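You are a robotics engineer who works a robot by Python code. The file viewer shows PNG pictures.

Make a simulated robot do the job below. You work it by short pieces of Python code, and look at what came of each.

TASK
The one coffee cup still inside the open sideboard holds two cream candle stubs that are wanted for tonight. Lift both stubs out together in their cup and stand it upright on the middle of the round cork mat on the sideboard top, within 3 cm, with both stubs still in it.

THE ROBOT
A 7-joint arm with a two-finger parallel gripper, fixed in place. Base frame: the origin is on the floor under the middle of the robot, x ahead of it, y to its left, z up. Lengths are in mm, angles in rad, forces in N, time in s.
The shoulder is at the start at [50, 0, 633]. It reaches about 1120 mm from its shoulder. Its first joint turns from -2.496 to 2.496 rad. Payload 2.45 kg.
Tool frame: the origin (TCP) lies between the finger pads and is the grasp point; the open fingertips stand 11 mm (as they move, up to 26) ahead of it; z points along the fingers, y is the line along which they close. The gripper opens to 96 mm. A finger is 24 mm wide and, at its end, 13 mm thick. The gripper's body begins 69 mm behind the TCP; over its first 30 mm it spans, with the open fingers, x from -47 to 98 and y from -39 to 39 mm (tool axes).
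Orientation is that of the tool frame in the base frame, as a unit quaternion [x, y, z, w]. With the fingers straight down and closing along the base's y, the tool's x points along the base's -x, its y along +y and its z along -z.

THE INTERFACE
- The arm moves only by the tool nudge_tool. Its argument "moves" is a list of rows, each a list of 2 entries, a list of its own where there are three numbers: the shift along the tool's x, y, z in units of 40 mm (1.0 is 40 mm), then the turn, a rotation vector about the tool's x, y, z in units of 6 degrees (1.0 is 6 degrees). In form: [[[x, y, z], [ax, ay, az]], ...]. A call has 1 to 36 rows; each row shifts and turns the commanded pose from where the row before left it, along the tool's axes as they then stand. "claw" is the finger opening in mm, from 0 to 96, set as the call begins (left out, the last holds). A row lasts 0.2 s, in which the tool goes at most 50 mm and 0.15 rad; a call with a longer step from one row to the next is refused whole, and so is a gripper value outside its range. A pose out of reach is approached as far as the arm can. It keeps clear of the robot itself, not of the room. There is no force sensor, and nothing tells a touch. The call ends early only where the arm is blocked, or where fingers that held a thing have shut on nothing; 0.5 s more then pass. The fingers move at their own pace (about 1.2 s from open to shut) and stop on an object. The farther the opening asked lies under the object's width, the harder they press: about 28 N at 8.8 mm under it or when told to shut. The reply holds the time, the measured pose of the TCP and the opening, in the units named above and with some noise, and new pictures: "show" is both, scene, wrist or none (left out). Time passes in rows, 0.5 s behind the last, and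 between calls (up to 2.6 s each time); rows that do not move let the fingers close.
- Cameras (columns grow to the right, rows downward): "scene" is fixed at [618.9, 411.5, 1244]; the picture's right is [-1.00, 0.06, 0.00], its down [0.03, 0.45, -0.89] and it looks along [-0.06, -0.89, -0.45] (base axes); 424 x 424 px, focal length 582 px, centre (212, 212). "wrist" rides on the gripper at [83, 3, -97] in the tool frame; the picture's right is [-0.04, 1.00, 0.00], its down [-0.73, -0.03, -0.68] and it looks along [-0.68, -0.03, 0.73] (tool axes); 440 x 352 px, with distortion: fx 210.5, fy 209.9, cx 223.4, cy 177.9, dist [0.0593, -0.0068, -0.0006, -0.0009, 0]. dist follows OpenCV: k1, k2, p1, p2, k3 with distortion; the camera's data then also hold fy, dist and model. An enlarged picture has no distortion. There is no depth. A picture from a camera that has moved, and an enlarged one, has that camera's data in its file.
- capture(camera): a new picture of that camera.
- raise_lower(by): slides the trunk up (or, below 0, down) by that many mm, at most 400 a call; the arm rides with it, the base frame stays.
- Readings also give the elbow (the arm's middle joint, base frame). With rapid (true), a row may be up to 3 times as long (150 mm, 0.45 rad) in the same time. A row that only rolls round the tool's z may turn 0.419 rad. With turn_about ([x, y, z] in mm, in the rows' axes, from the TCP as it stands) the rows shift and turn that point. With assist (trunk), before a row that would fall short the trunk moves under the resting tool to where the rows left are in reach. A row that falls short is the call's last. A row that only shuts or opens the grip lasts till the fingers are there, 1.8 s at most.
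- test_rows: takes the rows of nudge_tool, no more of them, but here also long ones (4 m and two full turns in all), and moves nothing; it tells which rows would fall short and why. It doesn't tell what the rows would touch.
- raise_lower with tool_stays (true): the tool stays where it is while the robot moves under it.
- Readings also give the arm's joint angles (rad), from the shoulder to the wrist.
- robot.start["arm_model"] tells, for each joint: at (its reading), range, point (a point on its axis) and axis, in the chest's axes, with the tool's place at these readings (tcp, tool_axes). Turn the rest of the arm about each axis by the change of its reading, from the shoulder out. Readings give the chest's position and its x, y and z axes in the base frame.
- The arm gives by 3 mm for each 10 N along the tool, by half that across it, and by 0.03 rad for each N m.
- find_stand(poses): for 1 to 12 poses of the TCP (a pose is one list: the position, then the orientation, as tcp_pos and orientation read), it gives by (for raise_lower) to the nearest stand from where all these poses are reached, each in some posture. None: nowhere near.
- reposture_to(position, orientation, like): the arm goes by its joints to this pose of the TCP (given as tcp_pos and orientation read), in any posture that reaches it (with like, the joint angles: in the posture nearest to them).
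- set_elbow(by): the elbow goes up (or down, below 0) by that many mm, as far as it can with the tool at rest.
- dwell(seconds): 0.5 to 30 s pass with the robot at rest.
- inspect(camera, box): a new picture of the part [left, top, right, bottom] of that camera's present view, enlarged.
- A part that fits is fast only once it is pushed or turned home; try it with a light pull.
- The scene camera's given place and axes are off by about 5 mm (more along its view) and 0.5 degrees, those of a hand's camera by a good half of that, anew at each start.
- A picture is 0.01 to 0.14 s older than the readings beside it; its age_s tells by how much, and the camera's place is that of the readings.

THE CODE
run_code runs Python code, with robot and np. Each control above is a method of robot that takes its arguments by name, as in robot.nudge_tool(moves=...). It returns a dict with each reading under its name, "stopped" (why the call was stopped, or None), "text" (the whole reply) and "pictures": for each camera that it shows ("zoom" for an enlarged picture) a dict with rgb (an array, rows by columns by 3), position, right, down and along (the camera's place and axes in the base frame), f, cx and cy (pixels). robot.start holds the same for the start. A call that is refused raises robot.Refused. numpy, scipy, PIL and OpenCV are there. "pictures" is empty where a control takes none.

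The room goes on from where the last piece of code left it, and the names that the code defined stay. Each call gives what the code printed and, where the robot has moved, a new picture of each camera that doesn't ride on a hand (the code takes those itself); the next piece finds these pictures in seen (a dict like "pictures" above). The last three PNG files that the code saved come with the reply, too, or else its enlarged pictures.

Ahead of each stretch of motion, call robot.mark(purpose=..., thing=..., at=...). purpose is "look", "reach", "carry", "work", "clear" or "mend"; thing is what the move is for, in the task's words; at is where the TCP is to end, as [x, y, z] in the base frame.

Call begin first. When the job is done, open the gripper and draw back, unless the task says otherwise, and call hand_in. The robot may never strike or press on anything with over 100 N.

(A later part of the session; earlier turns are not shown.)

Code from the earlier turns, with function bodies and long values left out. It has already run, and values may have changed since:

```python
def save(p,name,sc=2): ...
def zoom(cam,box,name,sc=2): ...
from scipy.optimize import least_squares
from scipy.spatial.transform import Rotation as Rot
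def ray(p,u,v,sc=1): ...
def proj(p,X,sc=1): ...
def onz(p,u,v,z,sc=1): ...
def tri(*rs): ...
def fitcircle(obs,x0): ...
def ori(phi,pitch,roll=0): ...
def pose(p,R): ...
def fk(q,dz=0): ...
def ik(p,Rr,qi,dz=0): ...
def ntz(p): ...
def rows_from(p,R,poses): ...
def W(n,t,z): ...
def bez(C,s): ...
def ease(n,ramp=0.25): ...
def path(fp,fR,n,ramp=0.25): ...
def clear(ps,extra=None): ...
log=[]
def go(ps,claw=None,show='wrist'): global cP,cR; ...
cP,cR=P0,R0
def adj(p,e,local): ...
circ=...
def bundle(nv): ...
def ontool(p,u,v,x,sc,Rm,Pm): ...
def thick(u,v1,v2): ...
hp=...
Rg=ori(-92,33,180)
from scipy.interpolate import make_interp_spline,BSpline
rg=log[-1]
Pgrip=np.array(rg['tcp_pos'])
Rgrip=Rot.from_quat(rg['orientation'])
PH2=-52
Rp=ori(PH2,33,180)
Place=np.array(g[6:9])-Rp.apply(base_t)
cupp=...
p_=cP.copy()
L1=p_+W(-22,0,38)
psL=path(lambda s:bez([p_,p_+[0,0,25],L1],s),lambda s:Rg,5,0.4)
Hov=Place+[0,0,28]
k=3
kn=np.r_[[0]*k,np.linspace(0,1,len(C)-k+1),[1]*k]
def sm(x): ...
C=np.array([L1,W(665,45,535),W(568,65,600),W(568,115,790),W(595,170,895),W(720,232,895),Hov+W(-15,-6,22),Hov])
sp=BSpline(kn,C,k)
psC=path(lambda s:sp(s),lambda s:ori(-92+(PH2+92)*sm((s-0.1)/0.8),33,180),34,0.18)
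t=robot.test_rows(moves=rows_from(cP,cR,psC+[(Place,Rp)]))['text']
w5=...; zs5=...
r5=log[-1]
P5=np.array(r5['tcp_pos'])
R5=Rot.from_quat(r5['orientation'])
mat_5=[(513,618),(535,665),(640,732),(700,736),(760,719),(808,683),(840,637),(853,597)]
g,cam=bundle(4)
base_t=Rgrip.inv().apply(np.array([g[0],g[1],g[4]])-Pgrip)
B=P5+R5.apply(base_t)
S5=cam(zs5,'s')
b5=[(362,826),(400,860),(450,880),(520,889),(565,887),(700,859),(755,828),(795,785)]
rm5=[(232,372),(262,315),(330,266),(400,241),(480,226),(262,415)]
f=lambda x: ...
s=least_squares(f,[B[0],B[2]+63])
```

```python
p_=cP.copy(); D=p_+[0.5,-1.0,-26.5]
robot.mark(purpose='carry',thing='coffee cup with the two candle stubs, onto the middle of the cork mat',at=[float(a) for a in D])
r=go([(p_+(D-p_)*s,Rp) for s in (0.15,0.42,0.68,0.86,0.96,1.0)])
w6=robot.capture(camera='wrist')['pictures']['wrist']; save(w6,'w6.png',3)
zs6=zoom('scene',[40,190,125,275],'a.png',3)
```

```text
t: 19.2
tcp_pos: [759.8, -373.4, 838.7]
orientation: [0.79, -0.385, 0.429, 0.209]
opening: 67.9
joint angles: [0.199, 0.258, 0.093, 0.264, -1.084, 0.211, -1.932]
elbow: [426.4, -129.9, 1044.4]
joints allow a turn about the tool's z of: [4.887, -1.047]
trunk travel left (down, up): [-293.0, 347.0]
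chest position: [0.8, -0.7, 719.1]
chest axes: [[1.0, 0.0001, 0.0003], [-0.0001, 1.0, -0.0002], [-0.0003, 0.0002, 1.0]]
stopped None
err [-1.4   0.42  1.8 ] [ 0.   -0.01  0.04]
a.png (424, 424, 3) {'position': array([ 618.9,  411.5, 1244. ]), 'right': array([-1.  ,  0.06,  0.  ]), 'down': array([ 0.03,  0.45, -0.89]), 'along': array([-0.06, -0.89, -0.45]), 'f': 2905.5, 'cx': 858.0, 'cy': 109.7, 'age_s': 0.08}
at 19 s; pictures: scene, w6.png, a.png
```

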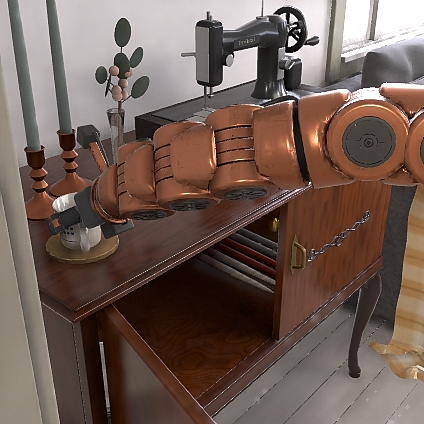

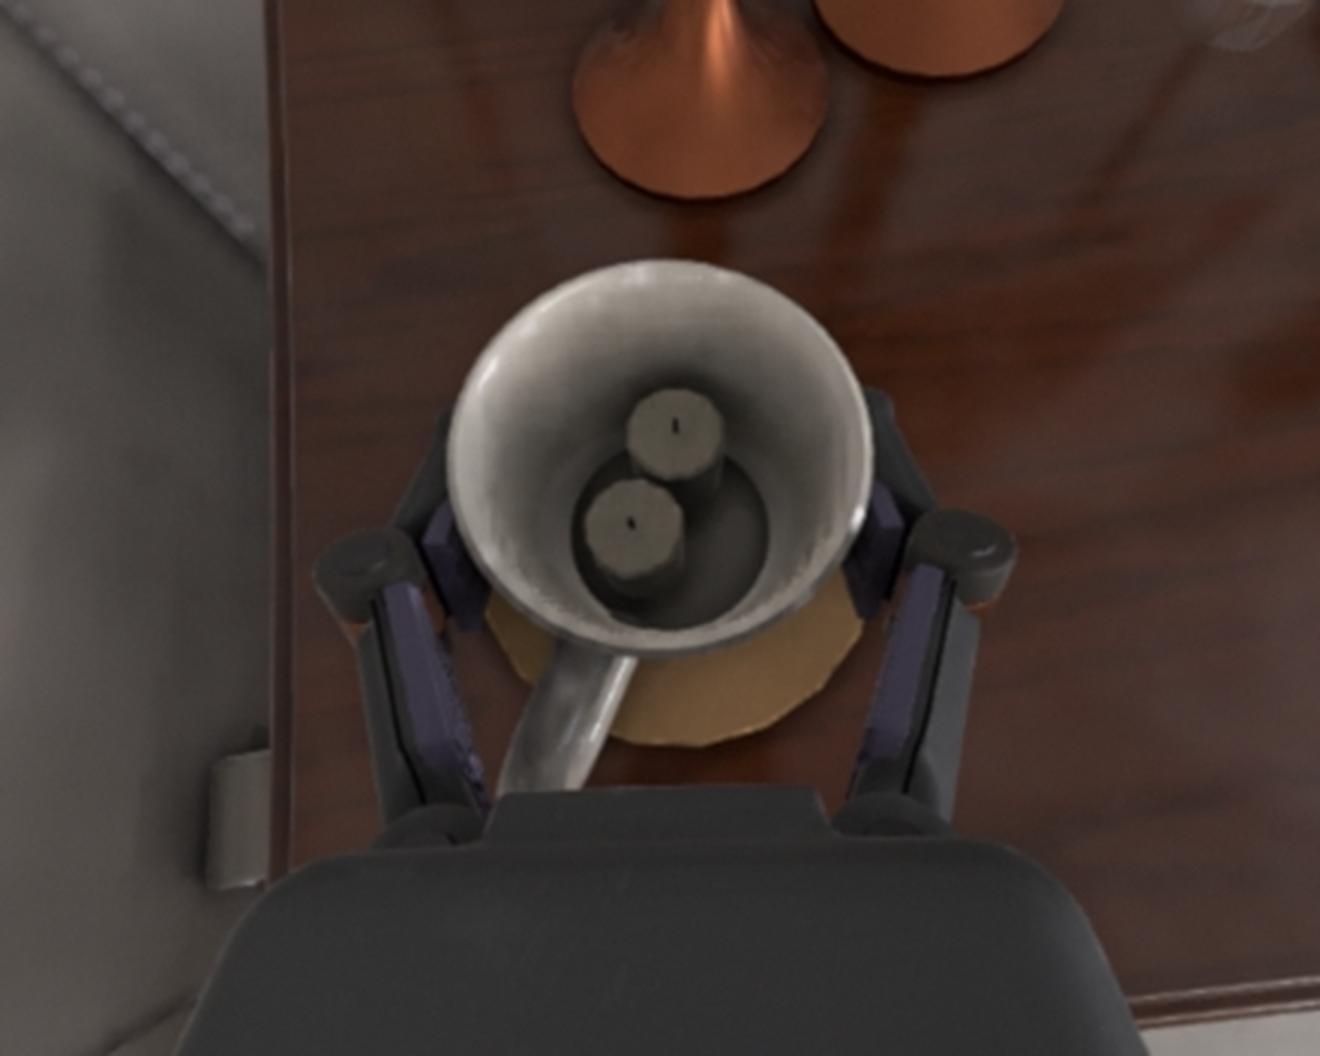

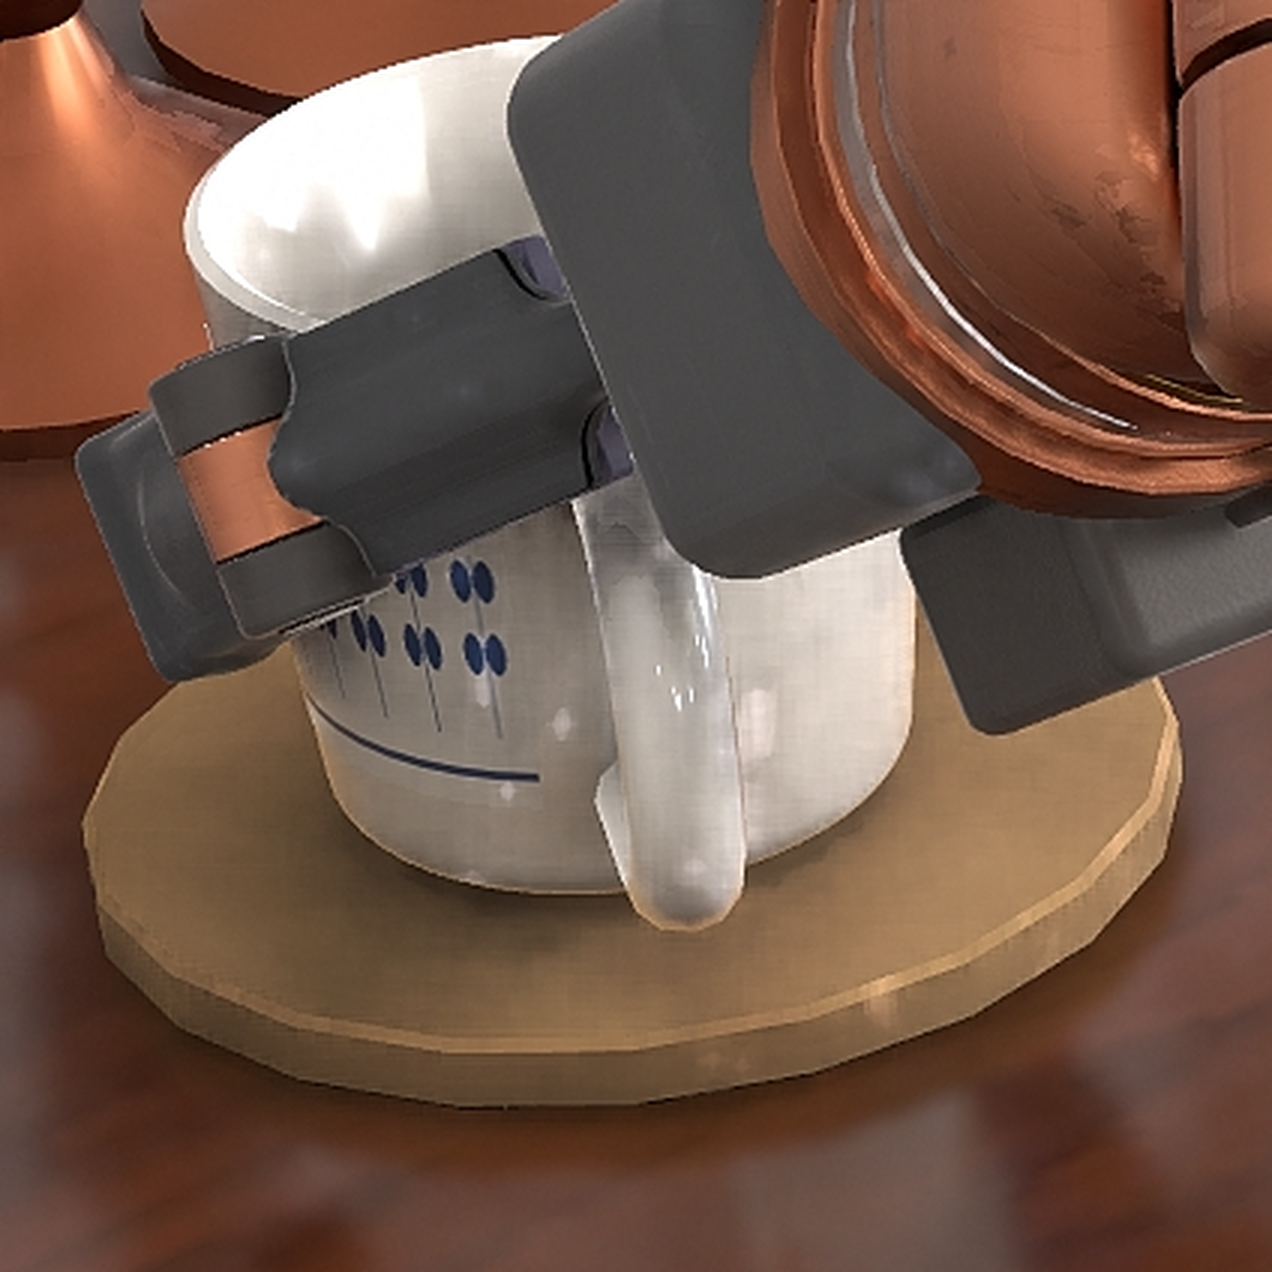

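```python
S6=cam(zs6,'s'); b6=[(340,805),(385,853),(450,881),(530,893),(615,892),(770,857),(840,822),(895,768)]
f=lambda x:[np.hypot(*(onz(S6,u,v,g[8],3)[:2]-x[:2]))-g[5] for u,v in b6]
s=least_squares(f,g[6:8]); print('base on mat plane',s.x,'mat',g[6:8])
assert np.linalg.norm(s.x-g[6:8])<8
p_=cP.copy(); E=p_-Rp.apply([0,0,140])+[0,0,25]
psE=path(lambda s:bez([p_,p_-Rp.apply([0,0,80]),E],s),lambda s:Rp,10,0.4)
t=robot.test_rows(moves=rows_from(cP,cR,psE))['text']; print(t)
assert t.startswith('every row')
robot.mark(purpose='clear',thing='coffee cup on the cork mat',at=[float(a) for a in E])
r=go([(p_,Rp)],claw=96,show='none')
if r['opening']>90:
    r=go(psE)
w7=robot.capture(camera='wrist')['pictures']['wrist']; save(w7,'w7.png',3)
zs7=zoom('scene',[30,165,135,270],'a.png',3)
```

```text
base on mat plane [ 763.13 -379.41] mat [ 761.3  -376.04]
every row is in reach
t: 20.2
tcp_pos: [759.6, -374.4, 835.9]
orientation: [0.79, -0.385, 0.429, 0.209]
opening: 96.1
joint angles: [0.206, 0.258, 0.089, 0.267, -1.093, 0.209, -1.918]
elbow: [423.2, -128.9, 1047.8]
joints allow a turn about the tool's z of: [4.887, -1.047]
trunk travel left (down, up): [-293.0, 347.0]
chest position: [1.0, -0.8, 719.0]
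chest axes: [[1.0, -0.0001, 0.0], [0.0001, 1.0, 0.0], [0.0, 0.0, 1.0]]
stopped None
err [-1.6  -0.58 -1.  ] [ 0.   -0.01  0.04]
t: 22.7
tcp_pos: [688.5, -281.7, 937.4]
orientation: [0.79, -0.385, 0.429, 0.209]
opening: 96.1
joint angles: [0.124, 0.143, 0.049, 0.335, -1.042, 0.262, -1.887]
elbow: [342.1, -62.2, 1136.6]
joints allow a turn about the tool's z of: [5.411, -1.047]
trunk travel left (down, up): [-293.0, 347.0]
chest position: [1.0, -0.8, 719.0]
chest axes: [[1.0, 0.0, 0.0], [0.0, 1.0, -0.0001], [0.0, 0.0001, 1.0]]
stopped None
err [-0.42 -0.41 -0.75] [ 0.   -0.01  0.04]
a.png (424, 424, 3) {'position': array([ 618.9,  411.5, 1244. ]), 'right': array([-1.  ,  0.06,  0.  ]), 'down': array([ 0.03,  0.45, -0.89]), 'along': array([-0.06, -0.89, -0.45]), 'f': 2352.1, 'cx': 734.9, 'cy': 189.8, 'age_s': 0.06}
at 23 s; pictures: scene, w7.png, a.png
```

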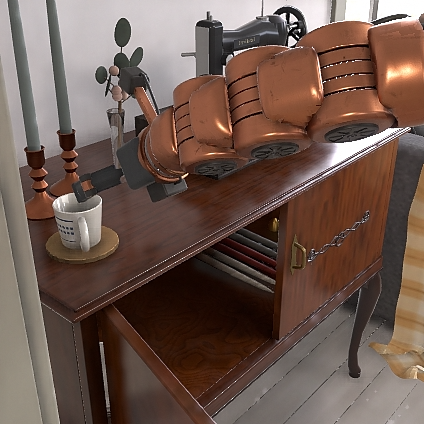

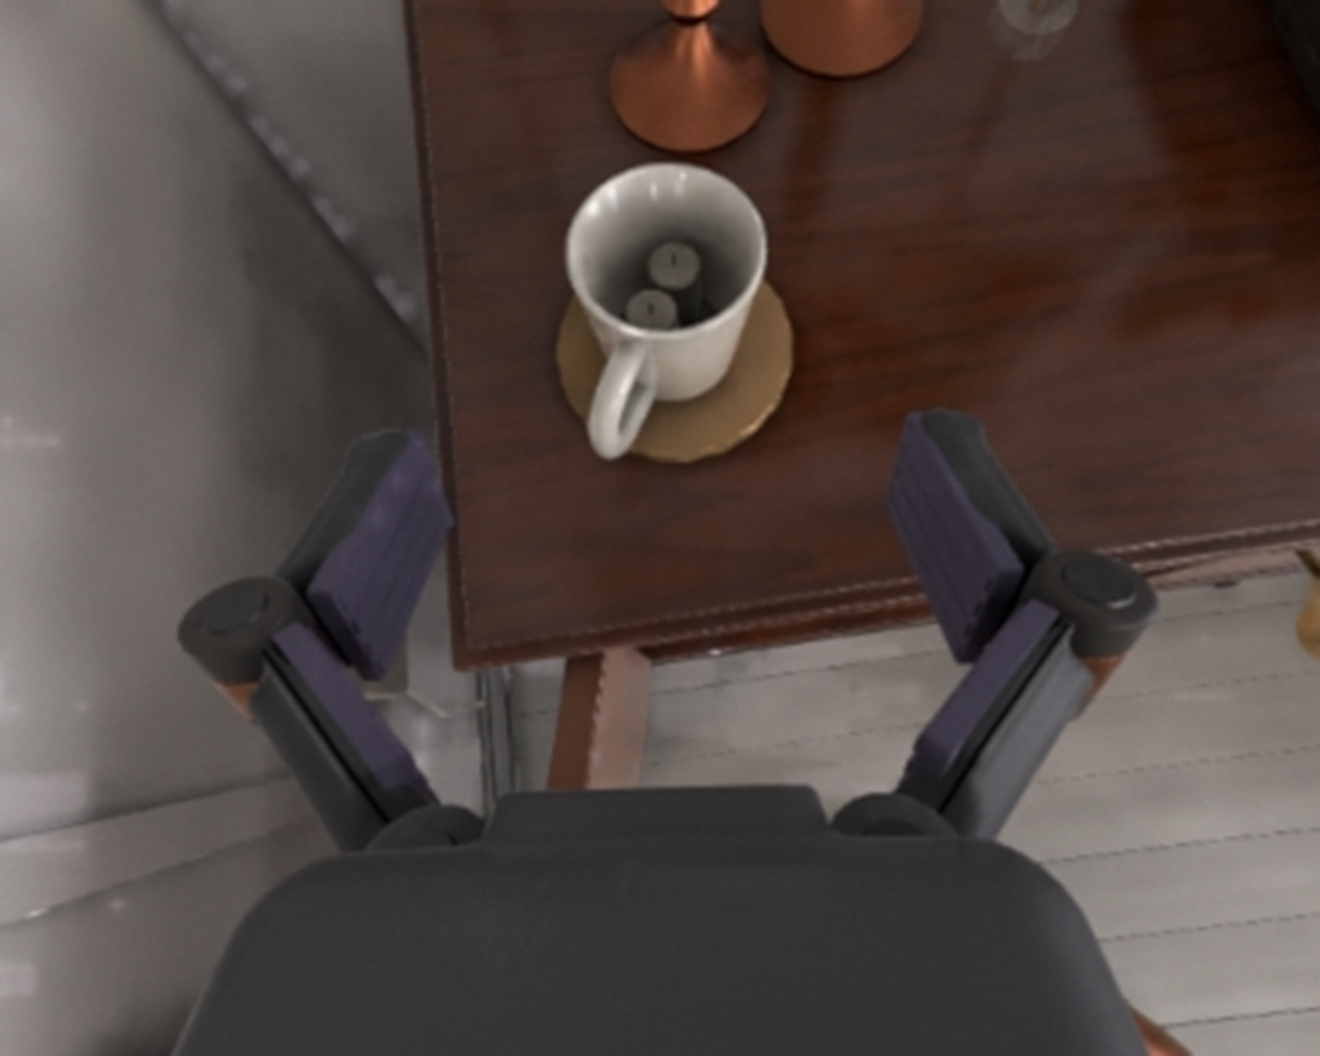

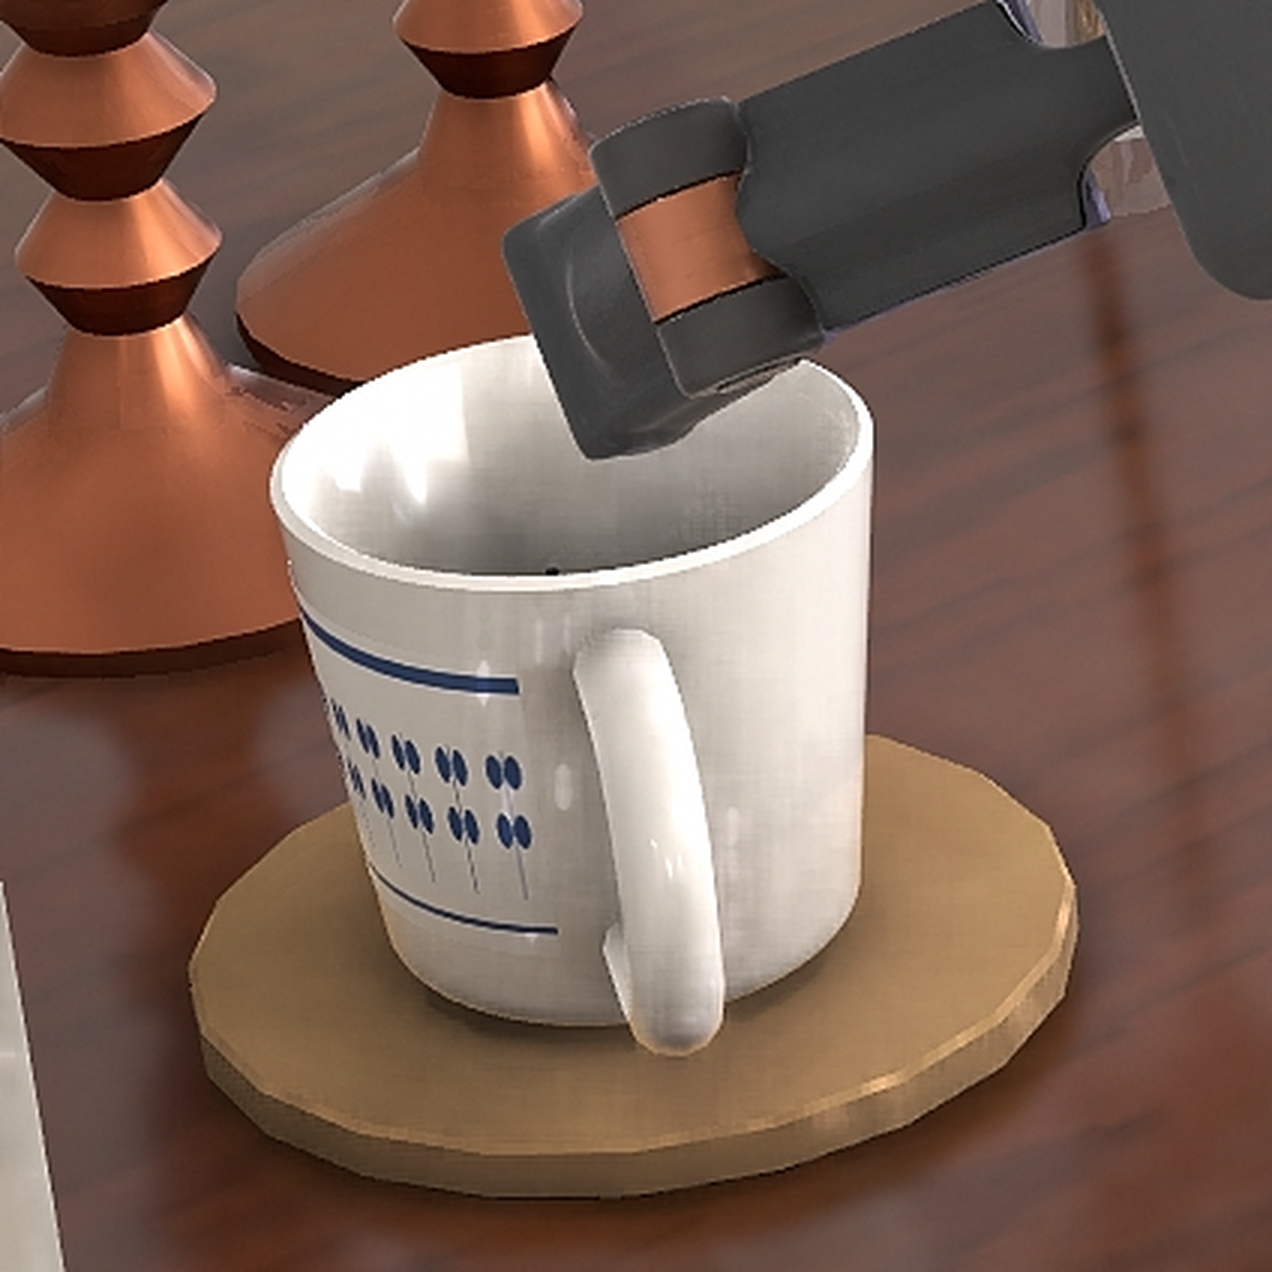

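```python
S7=cam(zs7,'s'); W7=cam(w7,'w')
c,e=fitcircle([(S7,[(271,485),(330,405),(450,350),(874,430),(800,520),(660,575),(520,590),(340,560)],3),(W7,[(566,248),(595,190),(668,163),(740,188),(768,243),(738,305),(660,337),(595,310)],3)],[761,-376,858,36])
m,e2=fitcircle([(S7,[(190,975),(218,902),(285,838),(975,772),(1050,825),(1074,888),(1003,1025),(770,1125),(490,1152),(268,1092)],3),(W7,[(557,352),(570,402),(685,460),(750,433),(786,385),(793,340),(778,298)],3)],[761,-376,794,55])
print(c,e,m,e2,'offset',np.linalg.norm(c[:2]-m[:2]))
```

```text
[ 763.39 -378.2   858.67   36.29] 1.3790877610134658 [ 761.17 -376.92  793.04   54.88] 0.6336799654993399 offset 2.561048425337646
at 23 s; pictures: none, as the robot has not moved
```

Request:
hand_in()

```text
Handed in.
```

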